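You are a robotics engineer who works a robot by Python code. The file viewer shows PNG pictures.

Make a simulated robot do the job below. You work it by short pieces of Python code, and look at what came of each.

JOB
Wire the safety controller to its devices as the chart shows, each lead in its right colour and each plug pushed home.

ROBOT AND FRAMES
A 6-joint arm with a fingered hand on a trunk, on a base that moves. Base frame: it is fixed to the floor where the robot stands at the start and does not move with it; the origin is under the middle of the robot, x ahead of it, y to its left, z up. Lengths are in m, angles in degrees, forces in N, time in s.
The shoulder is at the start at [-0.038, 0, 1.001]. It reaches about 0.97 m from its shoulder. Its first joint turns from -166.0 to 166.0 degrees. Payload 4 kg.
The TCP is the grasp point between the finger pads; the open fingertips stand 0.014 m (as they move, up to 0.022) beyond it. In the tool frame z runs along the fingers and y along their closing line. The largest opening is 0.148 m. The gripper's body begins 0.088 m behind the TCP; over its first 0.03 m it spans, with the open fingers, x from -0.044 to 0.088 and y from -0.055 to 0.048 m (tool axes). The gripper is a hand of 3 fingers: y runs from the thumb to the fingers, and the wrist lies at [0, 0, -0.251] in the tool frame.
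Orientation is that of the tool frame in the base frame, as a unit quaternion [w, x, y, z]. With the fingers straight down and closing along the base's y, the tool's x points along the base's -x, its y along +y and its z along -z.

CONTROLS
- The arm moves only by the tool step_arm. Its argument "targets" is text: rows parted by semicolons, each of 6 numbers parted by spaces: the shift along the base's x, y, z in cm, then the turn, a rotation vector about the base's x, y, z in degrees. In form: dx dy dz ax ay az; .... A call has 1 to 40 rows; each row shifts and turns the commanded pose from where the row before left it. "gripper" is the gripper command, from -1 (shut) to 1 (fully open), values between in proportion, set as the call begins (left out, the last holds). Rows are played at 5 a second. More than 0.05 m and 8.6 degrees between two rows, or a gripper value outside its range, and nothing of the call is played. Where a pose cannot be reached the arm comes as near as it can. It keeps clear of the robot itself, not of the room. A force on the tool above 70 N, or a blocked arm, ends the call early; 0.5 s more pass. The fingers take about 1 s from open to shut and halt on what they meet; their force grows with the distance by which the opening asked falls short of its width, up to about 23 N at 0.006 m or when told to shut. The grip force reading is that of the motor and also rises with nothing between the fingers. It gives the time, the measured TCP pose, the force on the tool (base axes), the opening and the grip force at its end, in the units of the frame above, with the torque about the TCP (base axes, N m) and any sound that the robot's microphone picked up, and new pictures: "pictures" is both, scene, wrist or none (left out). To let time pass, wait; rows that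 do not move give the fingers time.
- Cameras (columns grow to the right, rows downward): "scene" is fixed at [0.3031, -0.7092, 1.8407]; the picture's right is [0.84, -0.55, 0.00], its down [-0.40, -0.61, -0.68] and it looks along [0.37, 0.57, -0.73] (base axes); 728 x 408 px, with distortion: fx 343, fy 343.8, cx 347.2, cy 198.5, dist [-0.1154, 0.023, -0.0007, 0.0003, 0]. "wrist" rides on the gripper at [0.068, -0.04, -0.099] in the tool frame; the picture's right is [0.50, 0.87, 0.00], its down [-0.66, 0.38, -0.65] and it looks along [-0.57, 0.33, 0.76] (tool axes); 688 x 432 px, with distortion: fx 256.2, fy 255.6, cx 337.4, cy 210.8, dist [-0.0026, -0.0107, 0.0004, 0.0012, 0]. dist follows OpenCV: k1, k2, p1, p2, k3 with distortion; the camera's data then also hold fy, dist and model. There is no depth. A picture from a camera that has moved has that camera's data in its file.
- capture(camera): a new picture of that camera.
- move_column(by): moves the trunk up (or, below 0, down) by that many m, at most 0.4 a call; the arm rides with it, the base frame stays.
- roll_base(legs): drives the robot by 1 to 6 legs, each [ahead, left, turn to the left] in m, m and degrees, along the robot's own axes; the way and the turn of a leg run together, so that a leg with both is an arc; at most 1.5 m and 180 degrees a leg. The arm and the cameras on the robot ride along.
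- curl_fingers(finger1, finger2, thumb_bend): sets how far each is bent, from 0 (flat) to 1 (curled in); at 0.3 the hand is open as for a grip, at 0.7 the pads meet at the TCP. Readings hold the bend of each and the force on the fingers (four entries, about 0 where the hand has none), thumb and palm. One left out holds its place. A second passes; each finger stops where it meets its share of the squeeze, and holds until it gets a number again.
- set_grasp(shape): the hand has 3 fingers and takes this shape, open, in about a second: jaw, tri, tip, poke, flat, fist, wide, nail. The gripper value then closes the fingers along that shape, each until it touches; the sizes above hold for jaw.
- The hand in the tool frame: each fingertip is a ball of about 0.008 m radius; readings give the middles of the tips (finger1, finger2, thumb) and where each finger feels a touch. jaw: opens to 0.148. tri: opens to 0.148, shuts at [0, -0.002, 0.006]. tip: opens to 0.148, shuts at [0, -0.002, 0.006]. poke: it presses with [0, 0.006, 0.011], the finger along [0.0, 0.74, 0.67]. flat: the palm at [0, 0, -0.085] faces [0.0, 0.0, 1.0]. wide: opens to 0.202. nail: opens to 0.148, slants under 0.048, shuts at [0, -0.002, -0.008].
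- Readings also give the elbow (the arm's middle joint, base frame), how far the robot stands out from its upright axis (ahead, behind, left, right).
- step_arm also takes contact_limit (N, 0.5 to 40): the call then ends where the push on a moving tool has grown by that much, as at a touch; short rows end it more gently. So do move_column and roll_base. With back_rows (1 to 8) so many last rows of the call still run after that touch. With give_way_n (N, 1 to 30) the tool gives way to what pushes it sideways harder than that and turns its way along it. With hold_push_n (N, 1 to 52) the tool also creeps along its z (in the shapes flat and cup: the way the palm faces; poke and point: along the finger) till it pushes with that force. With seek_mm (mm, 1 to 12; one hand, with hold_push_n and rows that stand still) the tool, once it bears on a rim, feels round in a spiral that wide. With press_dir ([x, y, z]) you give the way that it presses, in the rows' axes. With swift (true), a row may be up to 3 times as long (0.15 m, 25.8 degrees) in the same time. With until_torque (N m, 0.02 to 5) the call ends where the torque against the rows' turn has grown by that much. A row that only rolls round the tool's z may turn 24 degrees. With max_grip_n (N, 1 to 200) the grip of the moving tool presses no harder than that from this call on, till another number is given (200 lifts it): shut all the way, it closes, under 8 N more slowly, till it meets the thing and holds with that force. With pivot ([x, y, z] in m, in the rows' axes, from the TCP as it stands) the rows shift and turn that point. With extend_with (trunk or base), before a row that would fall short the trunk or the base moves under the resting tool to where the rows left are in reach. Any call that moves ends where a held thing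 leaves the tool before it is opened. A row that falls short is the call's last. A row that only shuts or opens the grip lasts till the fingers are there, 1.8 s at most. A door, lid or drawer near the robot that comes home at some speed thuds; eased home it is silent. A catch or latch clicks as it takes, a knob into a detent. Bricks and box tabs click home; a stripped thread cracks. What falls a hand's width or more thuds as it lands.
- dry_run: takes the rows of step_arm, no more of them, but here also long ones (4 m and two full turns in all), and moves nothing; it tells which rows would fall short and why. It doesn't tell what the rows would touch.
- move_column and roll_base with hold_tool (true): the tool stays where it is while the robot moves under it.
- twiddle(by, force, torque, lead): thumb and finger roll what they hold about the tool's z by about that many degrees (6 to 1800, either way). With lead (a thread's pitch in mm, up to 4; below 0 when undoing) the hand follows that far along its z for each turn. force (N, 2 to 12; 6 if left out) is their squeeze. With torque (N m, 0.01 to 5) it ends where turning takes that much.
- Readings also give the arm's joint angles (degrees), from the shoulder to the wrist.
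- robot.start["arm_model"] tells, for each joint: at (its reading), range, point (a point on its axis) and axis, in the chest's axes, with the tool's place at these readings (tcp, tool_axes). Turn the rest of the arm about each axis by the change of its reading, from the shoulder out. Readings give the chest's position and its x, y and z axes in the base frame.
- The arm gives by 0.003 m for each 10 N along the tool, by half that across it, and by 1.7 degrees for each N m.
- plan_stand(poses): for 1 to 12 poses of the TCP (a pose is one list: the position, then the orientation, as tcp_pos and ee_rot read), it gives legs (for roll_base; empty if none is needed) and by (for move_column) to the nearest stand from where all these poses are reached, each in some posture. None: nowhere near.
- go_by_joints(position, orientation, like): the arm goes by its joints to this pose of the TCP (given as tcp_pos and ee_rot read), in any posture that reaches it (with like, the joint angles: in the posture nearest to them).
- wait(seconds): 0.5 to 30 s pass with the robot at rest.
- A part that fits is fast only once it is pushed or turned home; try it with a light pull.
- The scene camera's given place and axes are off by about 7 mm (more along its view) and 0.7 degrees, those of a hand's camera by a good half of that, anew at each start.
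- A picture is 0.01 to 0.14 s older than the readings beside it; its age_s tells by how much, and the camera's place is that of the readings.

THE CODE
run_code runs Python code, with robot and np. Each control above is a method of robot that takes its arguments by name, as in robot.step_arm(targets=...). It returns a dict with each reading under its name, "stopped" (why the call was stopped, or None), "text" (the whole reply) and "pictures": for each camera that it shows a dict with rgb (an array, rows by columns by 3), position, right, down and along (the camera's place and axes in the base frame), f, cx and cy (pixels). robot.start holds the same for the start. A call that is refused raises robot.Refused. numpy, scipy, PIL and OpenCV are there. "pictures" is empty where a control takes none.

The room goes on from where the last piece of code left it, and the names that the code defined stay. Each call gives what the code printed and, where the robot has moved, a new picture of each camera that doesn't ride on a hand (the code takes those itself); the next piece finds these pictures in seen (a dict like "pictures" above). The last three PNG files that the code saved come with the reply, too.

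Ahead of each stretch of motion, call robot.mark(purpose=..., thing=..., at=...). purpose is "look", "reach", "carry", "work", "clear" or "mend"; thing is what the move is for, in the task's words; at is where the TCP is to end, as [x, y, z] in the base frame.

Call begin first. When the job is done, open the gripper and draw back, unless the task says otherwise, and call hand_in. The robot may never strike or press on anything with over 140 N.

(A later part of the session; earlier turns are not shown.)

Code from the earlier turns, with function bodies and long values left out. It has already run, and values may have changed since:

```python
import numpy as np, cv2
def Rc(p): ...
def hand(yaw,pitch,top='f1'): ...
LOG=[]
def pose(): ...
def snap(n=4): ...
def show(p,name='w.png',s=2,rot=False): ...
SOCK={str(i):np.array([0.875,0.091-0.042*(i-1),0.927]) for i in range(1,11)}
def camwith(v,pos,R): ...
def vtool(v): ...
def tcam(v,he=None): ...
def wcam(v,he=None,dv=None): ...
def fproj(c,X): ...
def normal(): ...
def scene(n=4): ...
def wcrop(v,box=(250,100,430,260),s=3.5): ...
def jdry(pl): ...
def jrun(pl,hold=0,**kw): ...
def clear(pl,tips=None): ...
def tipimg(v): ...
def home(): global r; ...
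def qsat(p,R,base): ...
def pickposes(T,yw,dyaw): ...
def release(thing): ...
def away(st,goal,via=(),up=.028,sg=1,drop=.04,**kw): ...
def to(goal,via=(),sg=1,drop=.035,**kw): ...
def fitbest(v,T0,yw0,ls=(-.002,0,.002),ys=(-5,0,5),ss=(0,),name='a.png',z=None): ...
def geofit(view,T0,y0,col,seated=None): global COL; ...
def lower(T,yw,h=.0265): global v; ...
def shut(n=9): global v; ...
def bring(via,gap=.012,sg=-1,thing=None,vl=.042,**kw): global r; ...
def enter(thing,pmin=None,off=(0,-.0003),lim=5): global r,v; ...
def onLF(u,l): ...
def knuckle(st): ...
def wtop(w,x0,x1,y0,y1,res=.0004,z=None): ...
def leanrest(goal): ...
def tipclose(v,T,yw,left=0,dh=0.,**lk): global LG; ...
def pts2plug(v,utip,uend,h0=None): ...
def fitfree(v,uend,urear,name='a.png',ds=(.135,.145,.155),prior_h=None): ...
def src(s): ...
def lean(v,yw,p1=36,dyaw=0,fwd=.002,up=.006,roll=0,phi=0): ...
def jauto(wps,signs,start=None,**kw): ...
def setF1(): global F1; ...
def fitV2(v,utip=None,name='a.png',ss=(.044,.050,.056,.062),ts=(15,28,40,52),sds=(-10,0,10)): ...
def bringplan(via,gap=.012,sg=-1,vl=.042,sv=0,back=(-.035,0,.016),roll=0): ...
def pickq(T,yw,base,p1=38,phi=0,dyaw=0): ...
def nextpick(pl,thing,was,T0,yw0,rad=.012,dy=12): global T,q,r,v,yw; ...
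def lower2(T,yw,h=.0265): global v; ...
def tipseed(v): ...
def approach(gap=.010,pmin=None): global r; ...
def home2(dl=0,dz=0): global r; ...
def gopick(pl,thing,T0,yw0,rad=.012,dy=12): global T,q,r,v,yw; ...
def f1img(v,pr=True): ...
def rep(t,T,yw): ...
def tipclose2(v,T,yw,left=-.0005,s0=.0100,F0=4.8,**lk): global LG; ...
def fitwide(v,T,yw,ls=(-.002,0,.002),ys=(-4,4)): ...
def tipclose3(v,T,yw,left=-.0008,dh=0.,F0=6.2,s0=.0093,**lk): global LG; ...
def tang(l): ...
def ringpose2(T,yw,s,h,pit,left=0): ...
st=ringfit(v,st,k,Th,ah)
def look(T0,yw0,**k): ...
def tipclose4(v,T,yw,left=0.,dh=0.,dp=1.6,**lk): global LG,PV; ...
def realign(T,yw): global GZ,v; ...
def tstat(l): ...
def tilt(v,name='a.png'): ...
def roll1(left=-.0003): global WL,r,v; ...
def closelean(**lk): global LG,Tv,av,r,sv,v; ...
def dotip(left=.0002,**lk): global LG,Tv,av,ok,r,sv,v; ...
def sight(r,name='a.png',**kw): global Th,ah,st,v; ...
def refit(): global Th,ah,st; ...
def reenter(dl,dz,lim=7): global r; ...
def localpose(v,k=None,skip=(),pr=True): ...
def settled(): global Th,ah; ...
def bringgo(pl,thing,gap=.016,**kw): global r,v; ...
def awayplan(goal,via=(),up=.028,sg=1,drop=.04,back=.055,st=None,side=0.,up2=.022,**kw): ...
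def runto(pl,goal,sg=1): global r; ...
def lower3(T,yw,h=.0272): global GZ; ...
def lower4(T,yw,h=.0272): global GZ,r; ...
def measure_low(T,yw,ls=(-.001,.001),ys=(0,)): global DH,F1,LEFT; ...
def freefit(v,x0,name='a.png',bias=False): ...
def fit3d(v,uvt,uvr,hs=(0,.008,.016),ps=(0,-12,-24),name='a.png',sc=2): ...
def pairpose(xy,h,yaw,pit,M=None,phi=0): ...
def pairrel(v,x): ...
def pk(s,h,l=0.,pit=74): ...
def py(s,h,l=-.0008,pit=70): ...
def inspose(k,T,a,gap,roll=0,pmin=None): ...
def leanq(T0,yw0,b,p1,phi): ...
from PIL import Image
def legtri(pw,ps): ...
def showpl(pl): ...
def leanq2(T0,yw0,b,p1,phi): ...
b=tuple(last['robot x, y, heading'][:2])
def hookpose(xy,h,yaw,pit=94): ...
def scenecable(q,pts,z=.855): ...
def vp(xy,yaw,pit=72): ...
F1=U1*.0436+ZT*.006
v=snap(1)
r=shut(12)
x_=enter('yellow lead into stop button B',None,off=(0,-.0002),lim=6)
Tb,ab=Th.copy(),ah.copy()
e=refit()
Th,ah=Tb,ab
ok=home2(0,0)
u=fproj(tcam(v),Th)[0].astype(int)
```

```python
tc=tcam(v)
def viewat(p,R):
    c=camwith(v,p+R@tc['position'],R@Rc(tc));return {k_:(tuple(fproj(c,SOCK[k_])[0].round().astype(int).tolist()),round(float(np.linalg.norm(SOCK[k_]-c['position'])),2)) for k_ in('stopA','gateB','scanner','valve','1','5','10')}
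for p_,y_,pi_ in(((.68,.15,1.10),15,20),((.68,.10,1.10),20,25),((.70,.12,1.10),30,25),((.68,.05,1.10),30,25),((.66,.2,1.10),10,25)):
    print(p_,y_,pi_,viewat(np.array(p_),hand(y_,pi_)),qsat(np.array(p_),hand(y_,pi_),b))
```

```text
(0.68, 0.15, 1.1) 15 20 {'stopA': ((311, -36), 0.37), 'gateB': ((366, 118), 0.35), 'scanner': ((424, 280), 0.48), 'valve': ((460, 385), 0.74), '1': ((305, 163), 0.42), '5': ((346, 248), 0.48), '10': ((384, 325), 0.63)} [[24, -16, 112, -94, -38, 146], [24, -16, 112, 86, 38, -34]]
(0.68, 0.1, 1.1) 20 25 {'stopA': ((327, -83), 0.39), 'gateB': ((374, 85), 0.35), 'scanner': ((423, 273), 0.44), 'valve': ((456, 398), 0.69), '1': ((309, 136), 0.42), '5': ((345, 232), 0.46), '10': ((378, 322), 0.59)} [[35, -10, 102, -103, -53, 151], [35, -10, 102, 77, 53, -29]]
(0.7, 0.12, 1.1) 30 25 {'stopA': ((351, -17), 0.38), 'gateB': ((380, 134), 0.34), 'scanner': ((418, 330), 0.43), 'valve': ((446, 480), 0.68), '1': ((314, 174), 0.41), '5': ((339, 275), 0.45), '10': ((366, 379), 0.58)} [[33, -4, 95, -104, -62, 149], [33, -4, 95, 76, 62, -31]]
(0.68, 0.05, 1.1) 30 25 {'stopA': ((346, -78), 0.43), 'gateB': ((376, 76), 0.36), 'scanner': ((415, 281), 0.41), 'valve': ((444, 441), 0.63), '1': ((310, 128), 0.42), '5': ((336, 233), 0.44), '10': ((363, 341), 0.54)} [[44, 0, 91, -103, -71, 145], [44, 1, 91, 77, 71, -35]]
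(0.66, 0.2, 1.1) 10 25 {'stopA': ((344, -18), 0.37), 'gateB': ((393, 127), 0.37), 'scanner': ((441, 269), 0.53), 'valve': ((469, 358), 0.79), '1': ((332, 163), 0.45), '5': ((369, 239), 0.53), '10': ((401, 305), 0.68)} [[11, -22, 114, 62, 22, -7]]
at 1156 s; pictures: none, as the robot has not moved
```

```python
release('yellow lead in stop button B')
p,R=pose();n_=normal()
g1=(p+[0,-.004,.062]-n_*.085,hand(1,17));g2=(np.array([.675,.19,1.125]),hand(4,32))
pl=jauto([(p+[0,0,.028]-n_*.007,R),(p+[0,0,.05]-n_*.055,None),g1],[0,0,-1]);clear(pl);print([np.round(x[0],3).tolist() for x in pl[0]],[(x[0]+x[1]@F1).round(3).tolist() for x in pl[0]])
robot.mark(purpose='clear',thing='yellow lead in stop button B',at=list(map(float,g2[0])))
r=jrun(pl)
v=snap(3);show(v,'b.png');vA=v
pl=jauto([g2],[0]);print(viewat(*g2))
```

```text
opened [0.54, 0.63, 0.65] [0.1, -0.5, 0.7] [0.0, 0.0, 0.1, 0.1, 0.0, 0.0]
rows 4 q end [-10.  -7. 103.  71. -10. -11.] J4 [39, 51, 64, 71] J5 [-25, -19, -13, -10] J6 range -11.0 23.0 pitch [8, 12, 15, 17]
max x [0.87, 0.845, 0.814, 0.797] 
lowest mm [166, 190, 209, 217]
[[0.847, 0.272, 1.051], [0.819, 0.272, 1.072], [0.785, 0.271, 1.088], [0.768, 0.269, 1.095]] [[0.86, 0.271, 1.093], [0.834, 0.271, 1.113], [0.803, 0.271, 1.129], [0.786, 0.269, 1.135]]
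moved | t 1158.8 None err mm 2.9 deg 0.4 q [-10.2, -7.2, 0.0, 104.0, 66.6, -9.9, -6.1] F [-0.3, -0.1, -0.5] ff [0.0, 0.0, 0.1, 0.0, 0.1, 0.0] []
rows 5 q end [  7. -19. 102.  22.  27.  36.] J4 [66, 65, 51, 31, 22] J5 [-5, 6, 15, 24, 27] J6 range -6.0 36.0 pitch [17, 19, 23, 29, 32]
{'stopA': ((324, -62), 0.35), 'gateB': ((386, 102), 0.36), 'scanner': ((439, 245), 0.52), 'valve': ((468, 326), 0.79), '1': ((328, 139), 0.45), '5': ((369, 213), 0.53), '10': ((402, 276), 0.68)}
at 1159 s; pictures: scene, b.png
```

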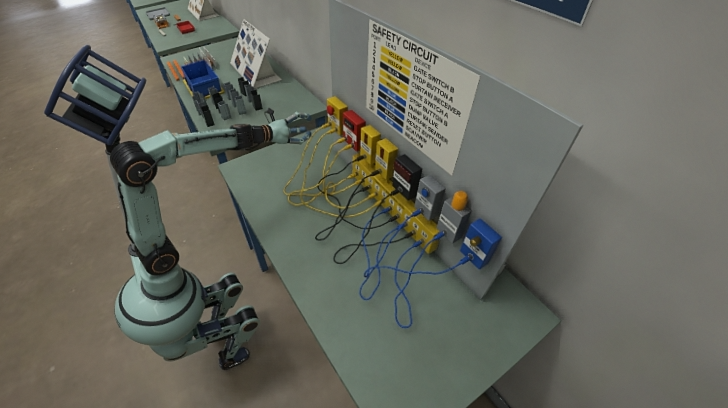

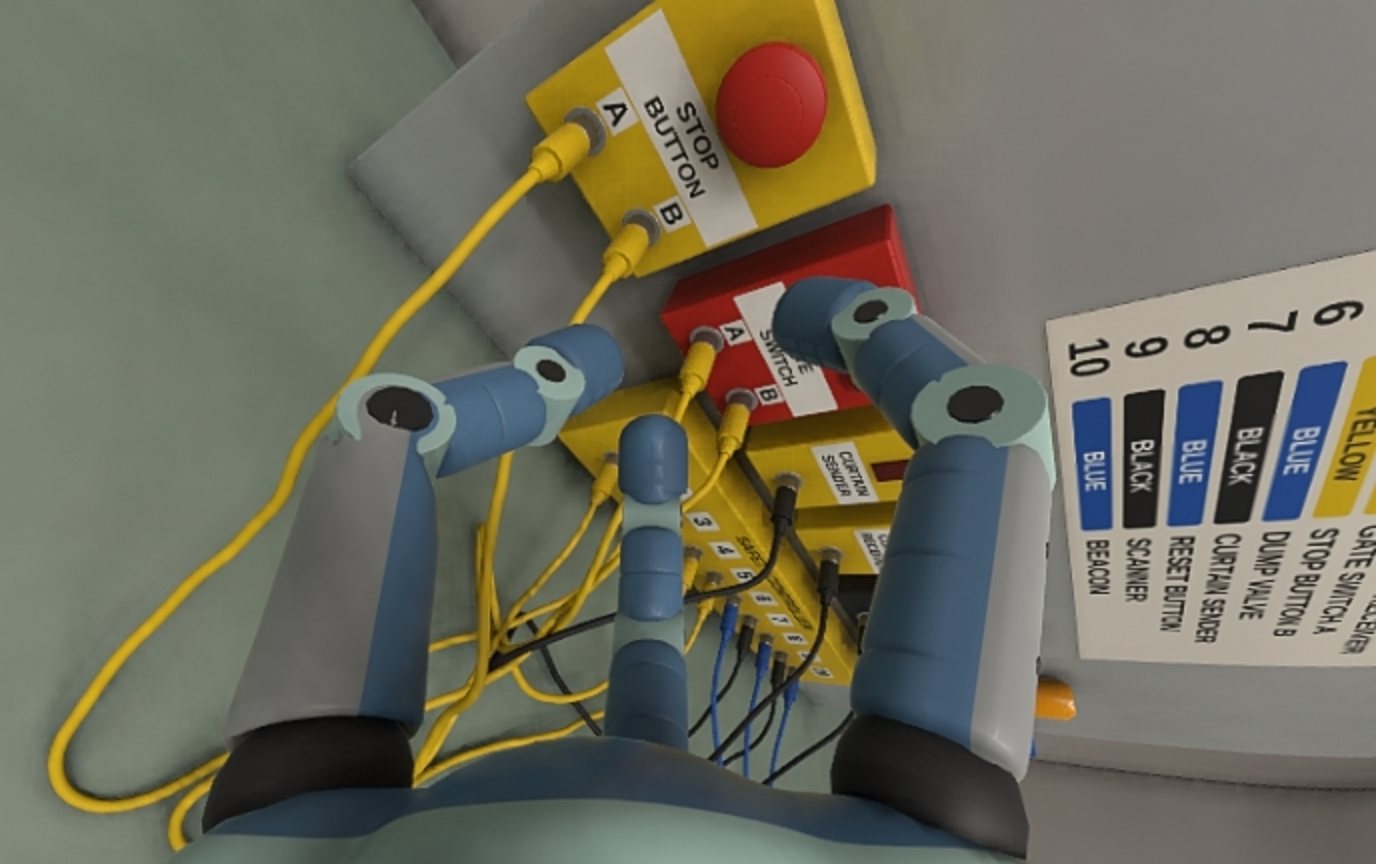

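```python
g2=(np.array([.675,.13,1.12]),hand(9,30));pl=jauto([g2],[0]);print(viewat(*g2))
robot.mark(purpose='clear',thing='the wired controller',at=list(map(float,g2[0])))
r=jrun(pl,hold=2,gripper=1);print(r['opening'],r['bend'])
v=snap(6);show(v,'b.png')
wcrop(v,(270,60,470,350),5).save('a.png')
q=scene(6);im=Image.fromarray(q['rgb'].astype(np.uint8)).crop((275,90,510,335));im.resize((1175,1225),Image.LANCZOS).save('c.png')
```

```text
rows 6 q end [ 23. -16. 102.  56.  37.  -1.] J4 [68, 68, 66, 62, 58, 56] J5 [-5, 4, 14, 23, 33, 37] J6 range -9.0 -1.0 pitch [17, 19, 21, 24, 27, 29]
{'stopA': ((308, -111), 0.37), 'gateB': ((371, 72), 0.35), 'scanner': ((428, 242), 0.47), 'valve': ((460, 340), 0.73), '1': ((312, 121), 0.43), '5': ((354, 208), 0.49), '10': ((390, 281), 0.63)}
moved | t 1160.4 None err mm 3.2 deg 0.3 q [23.9, -16.5, 0.0, 102.2, 55.8, 37.5, -1.6] F [0.1, 0.3, 0.0] ff [0.1, 0.0, 0.0, 0.0, 0.1, 0.0] []
0.147 [0.3, 0.3, 0.31]
at 1160 s; pictures: scene, b.png, a.png, c.png
```

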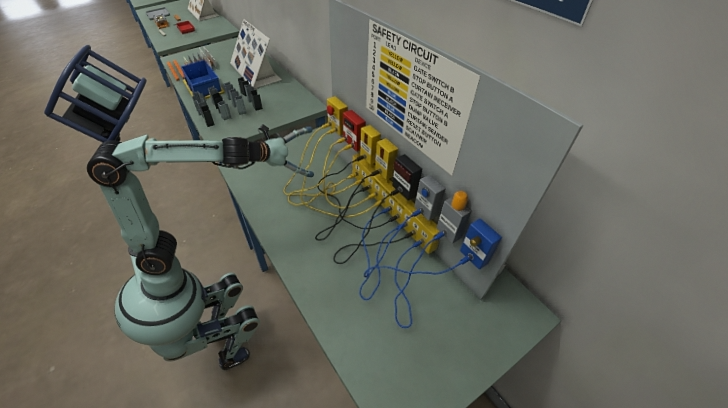

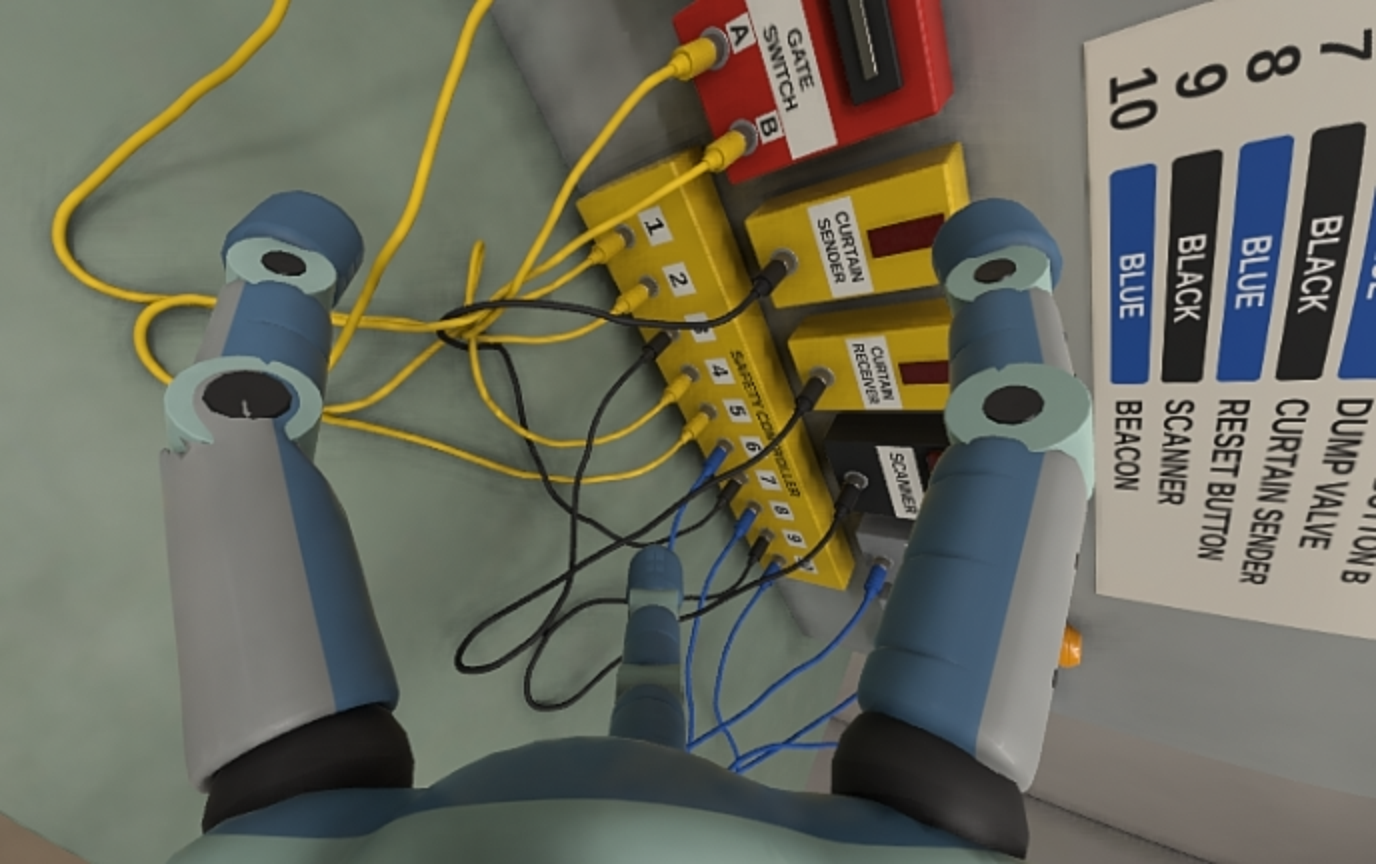

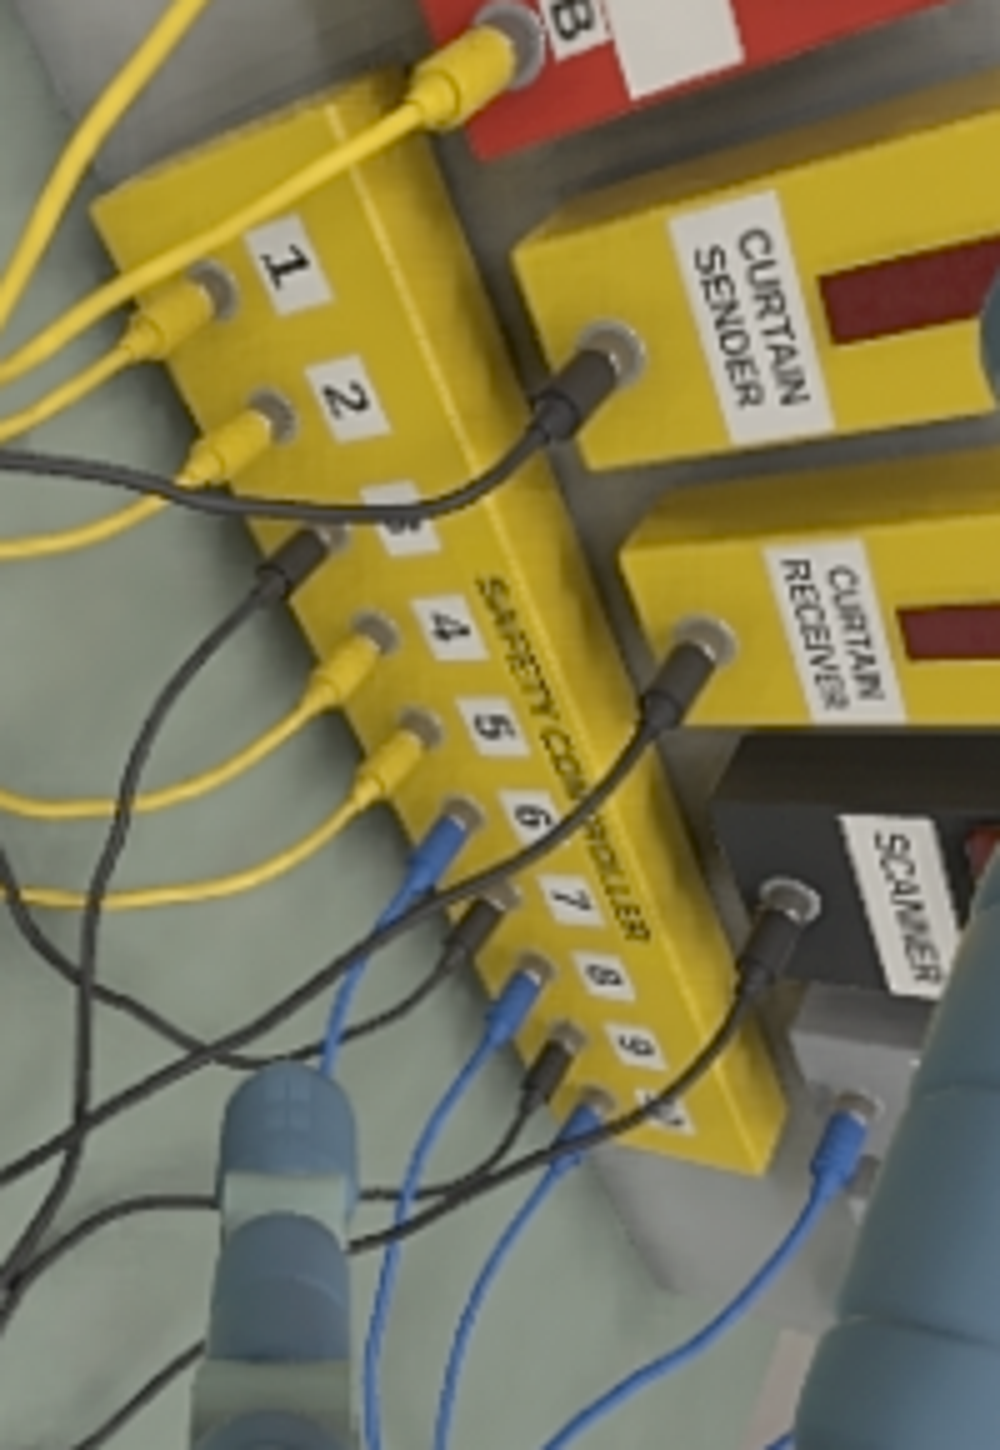

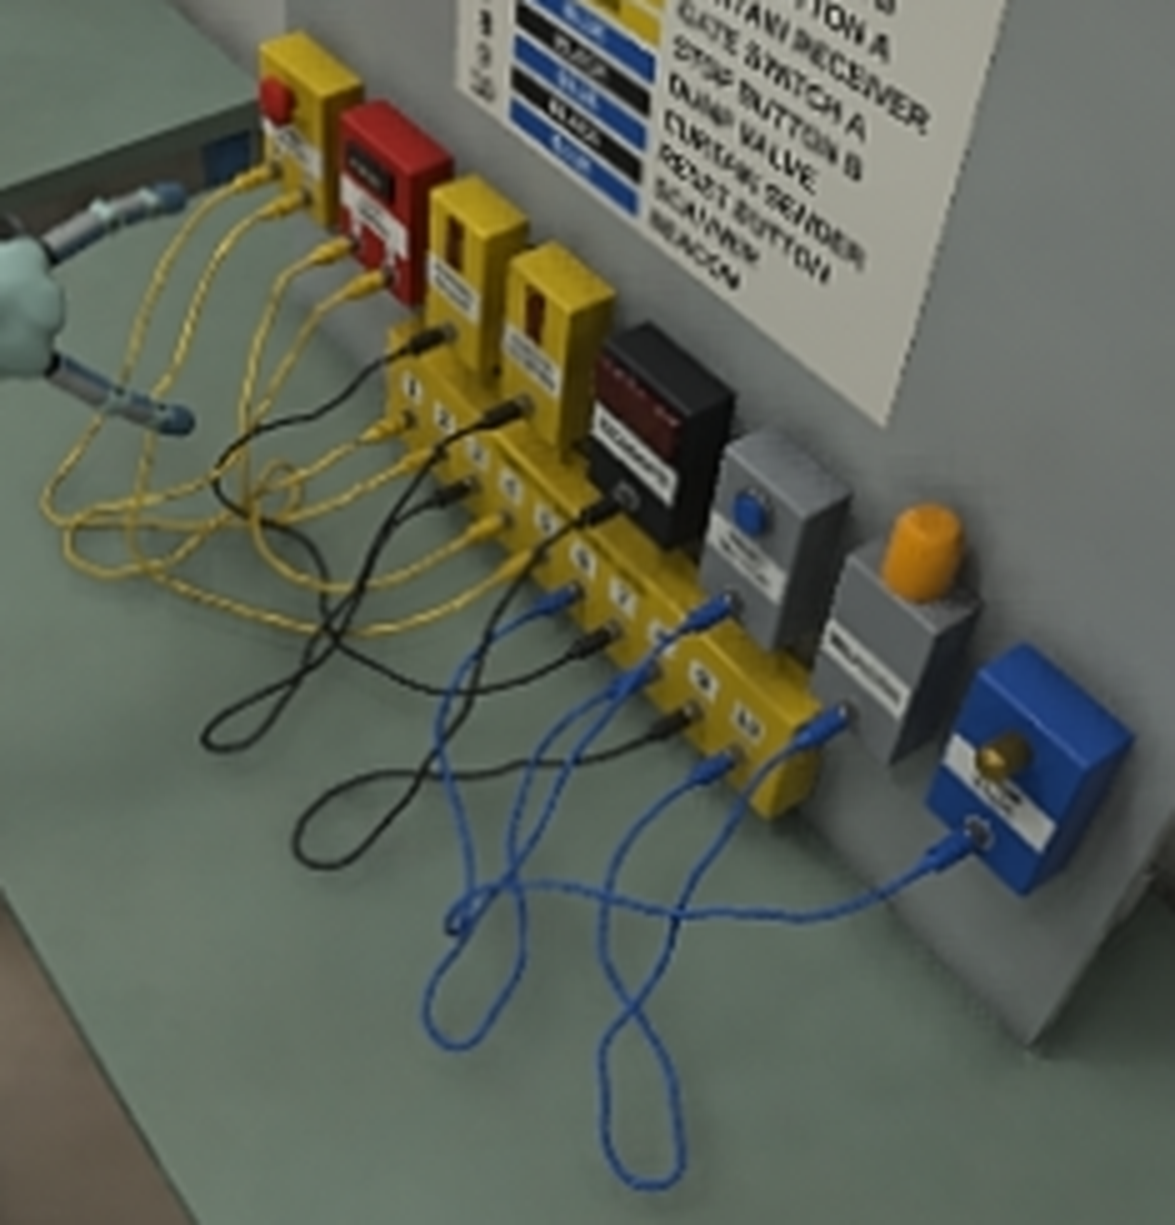

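```python
from PIL import ImageDraw
def tile(c,k_,half,s):
    n=normal();T_=SOCK[k_]+n*.0085;u=fproj(c,SOCK[k_]-n*.02)[0];x0,y0=int(u[0]-half),int(u[1]-half)
    rgb=(255*(np.clip(c['rgb'],0,255)/255.)**.75).astype(np.uint8);im=Image.fromarray(rgb).crop((x0,y0,x0+2*half,y0+2*half)).resize((2*half*s,2*half*s),Image.BICUBIC);d=ImageDraw.Draw(im)
    l=np.cross([0,0,1.],n);z=np.array([0,0,1.]);th=np.linspace(0,2*np.pi,28)
    for dist,rad,col in((0,.0105,'magenta'),(.0098,.00725,'cyan'),(.0336,.00725,'red')):
        for x,y in (fproj(c,SOCK[k_]-n*dist+rad*(np.cos(th)[:,None]*l+np.sin(th)[:,None]*z))-[x0,y0]+.5)*s: d.ellipse([x-1,y-1,x+1,y+1],fill=col)
    d.text((4,4),k_,fill='white');return im
c=wcam(v);ks=[str(i) for i in range(1,11)]+['gateA','gateB','sender','receiver','scanner','reset']
sheet=Image.new('RGB',(4*320,4*320))
for i,k_ in enumerate(ks): sheet.paste(tile(c,k_,20 if k_[0] in'gs' and k_!='scanner' else 16,8 if k_[0] in'gs' and k_!='scanner' else 10),((i%4)*320,(i//4)*320))
sheet.save('a.png')
sheet=Image.new('RGB',(4*320,2*320))
for i,k_ in enumerate(['scanner','reset','beacon','valve','5','6','9','10']): sheet.paste(tile(q,k_,10,16),((i%4)*320,(i//4)*320))
sheet.save('b.png')
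Image.fromarray(q['rgb'].astype(np.uint8)).crop((360,10,490,185)).resize((780,1050),Image.LANCZOS).save('c.png')
```

```text
at 1160 s; pictures: a.png, b.png, c.png
```

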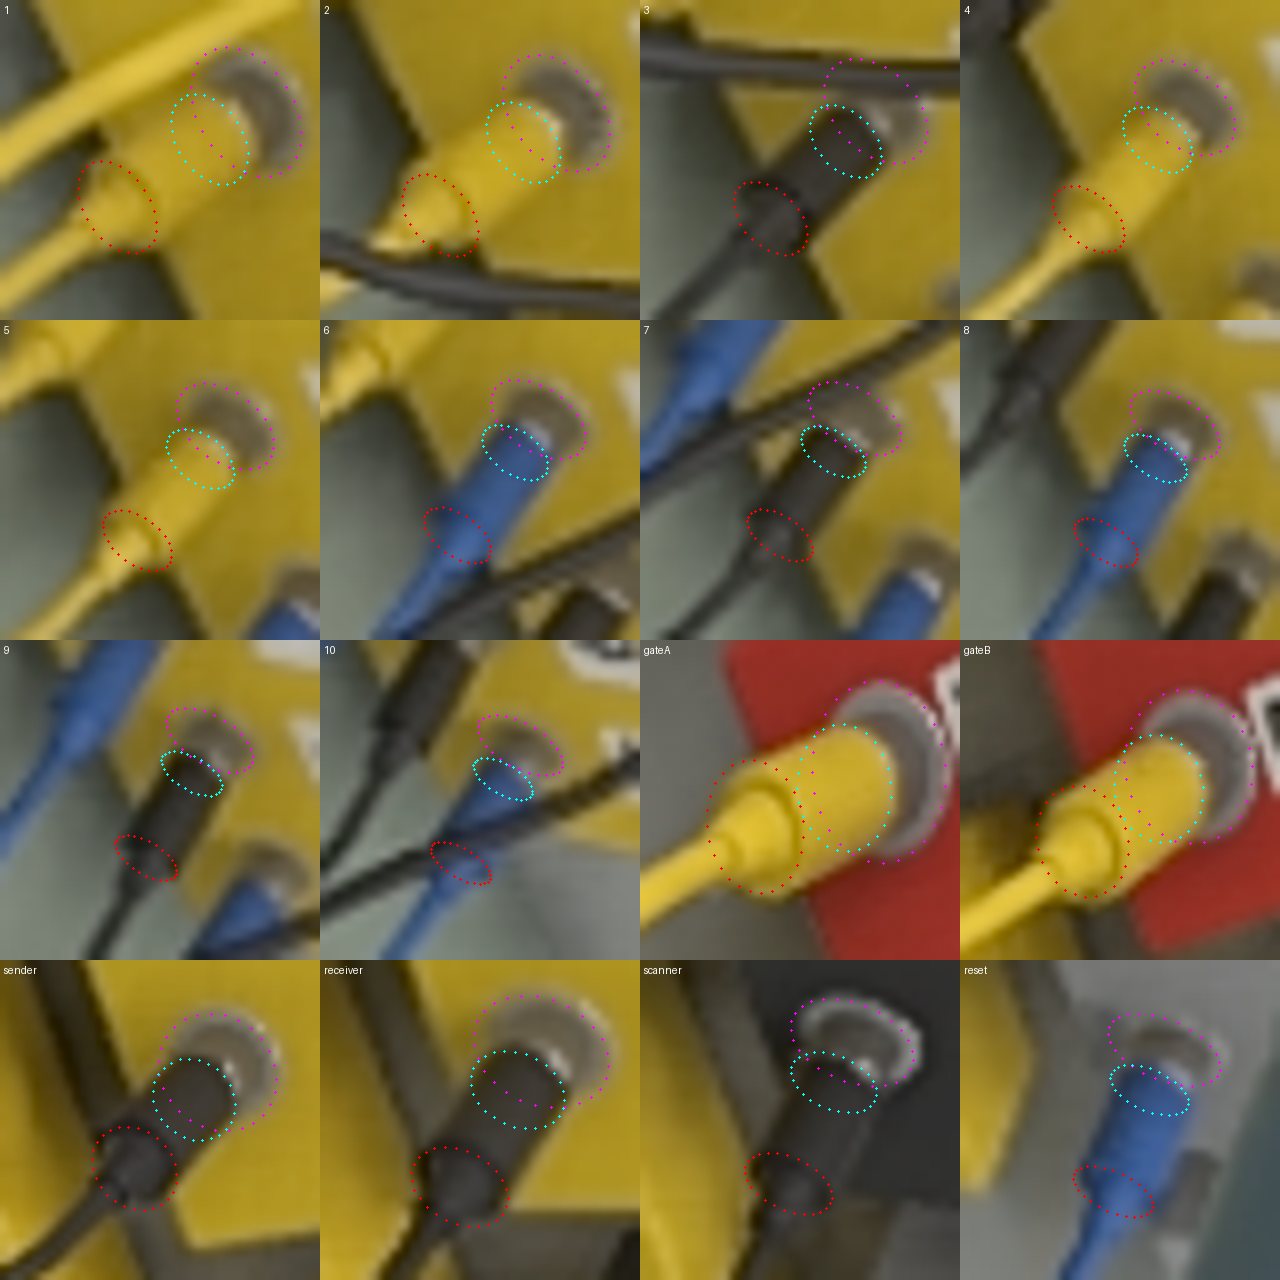

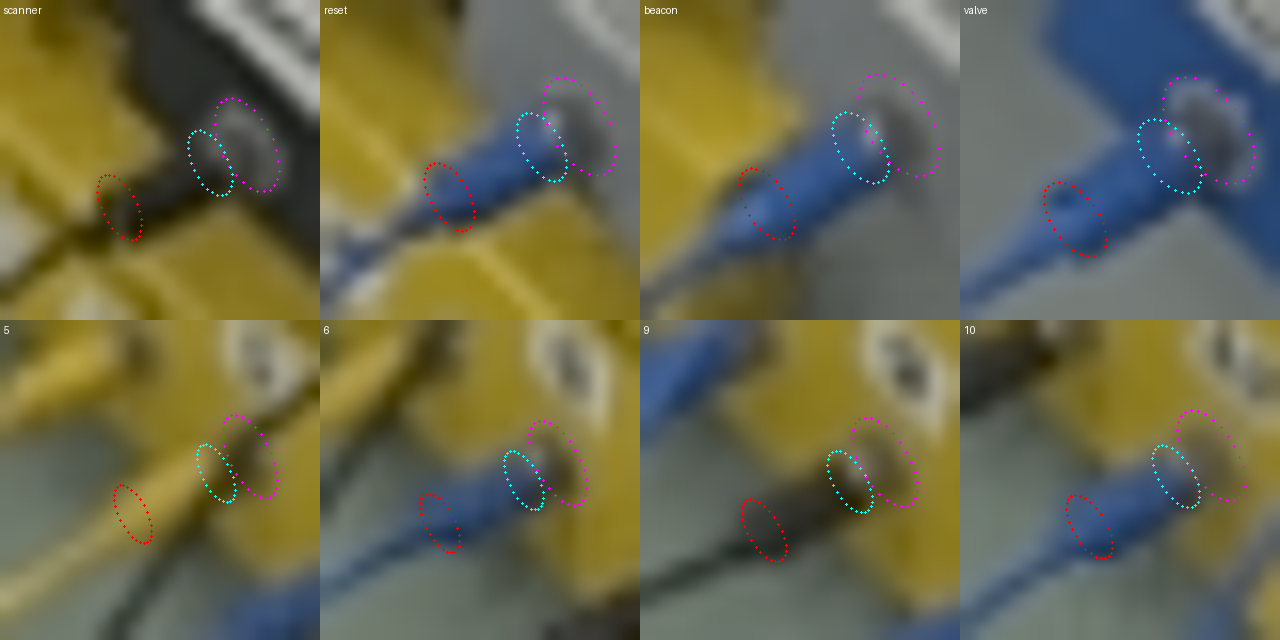

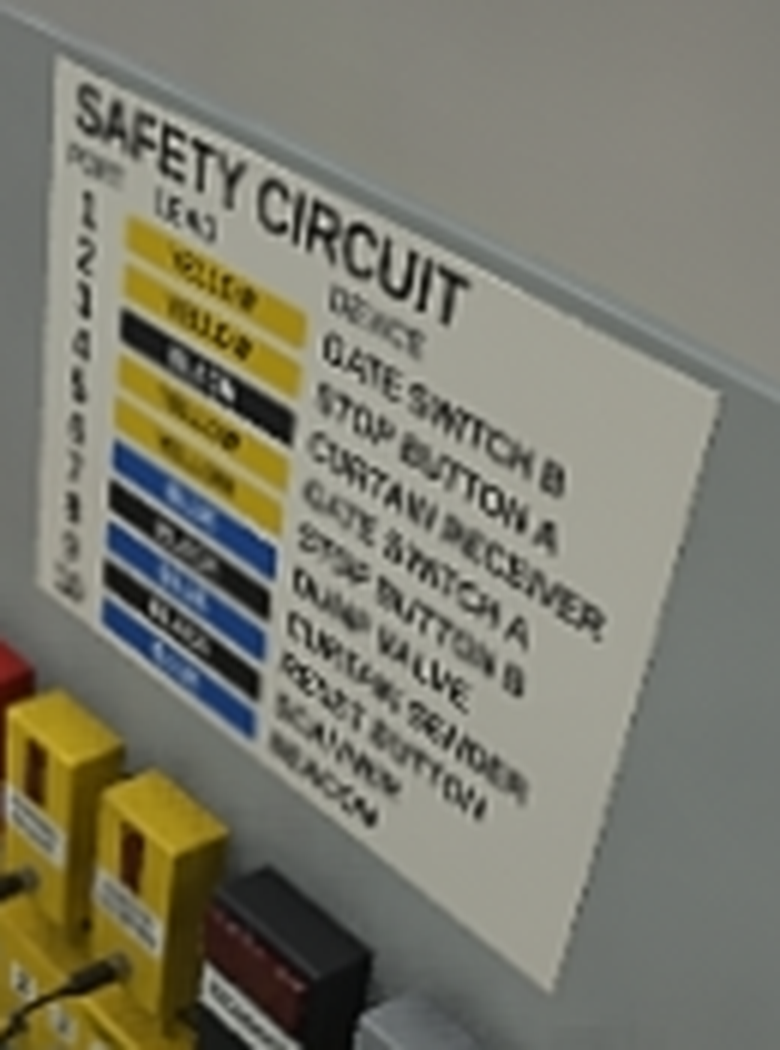

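Request:
hand_in()

```text
Handed in.
```

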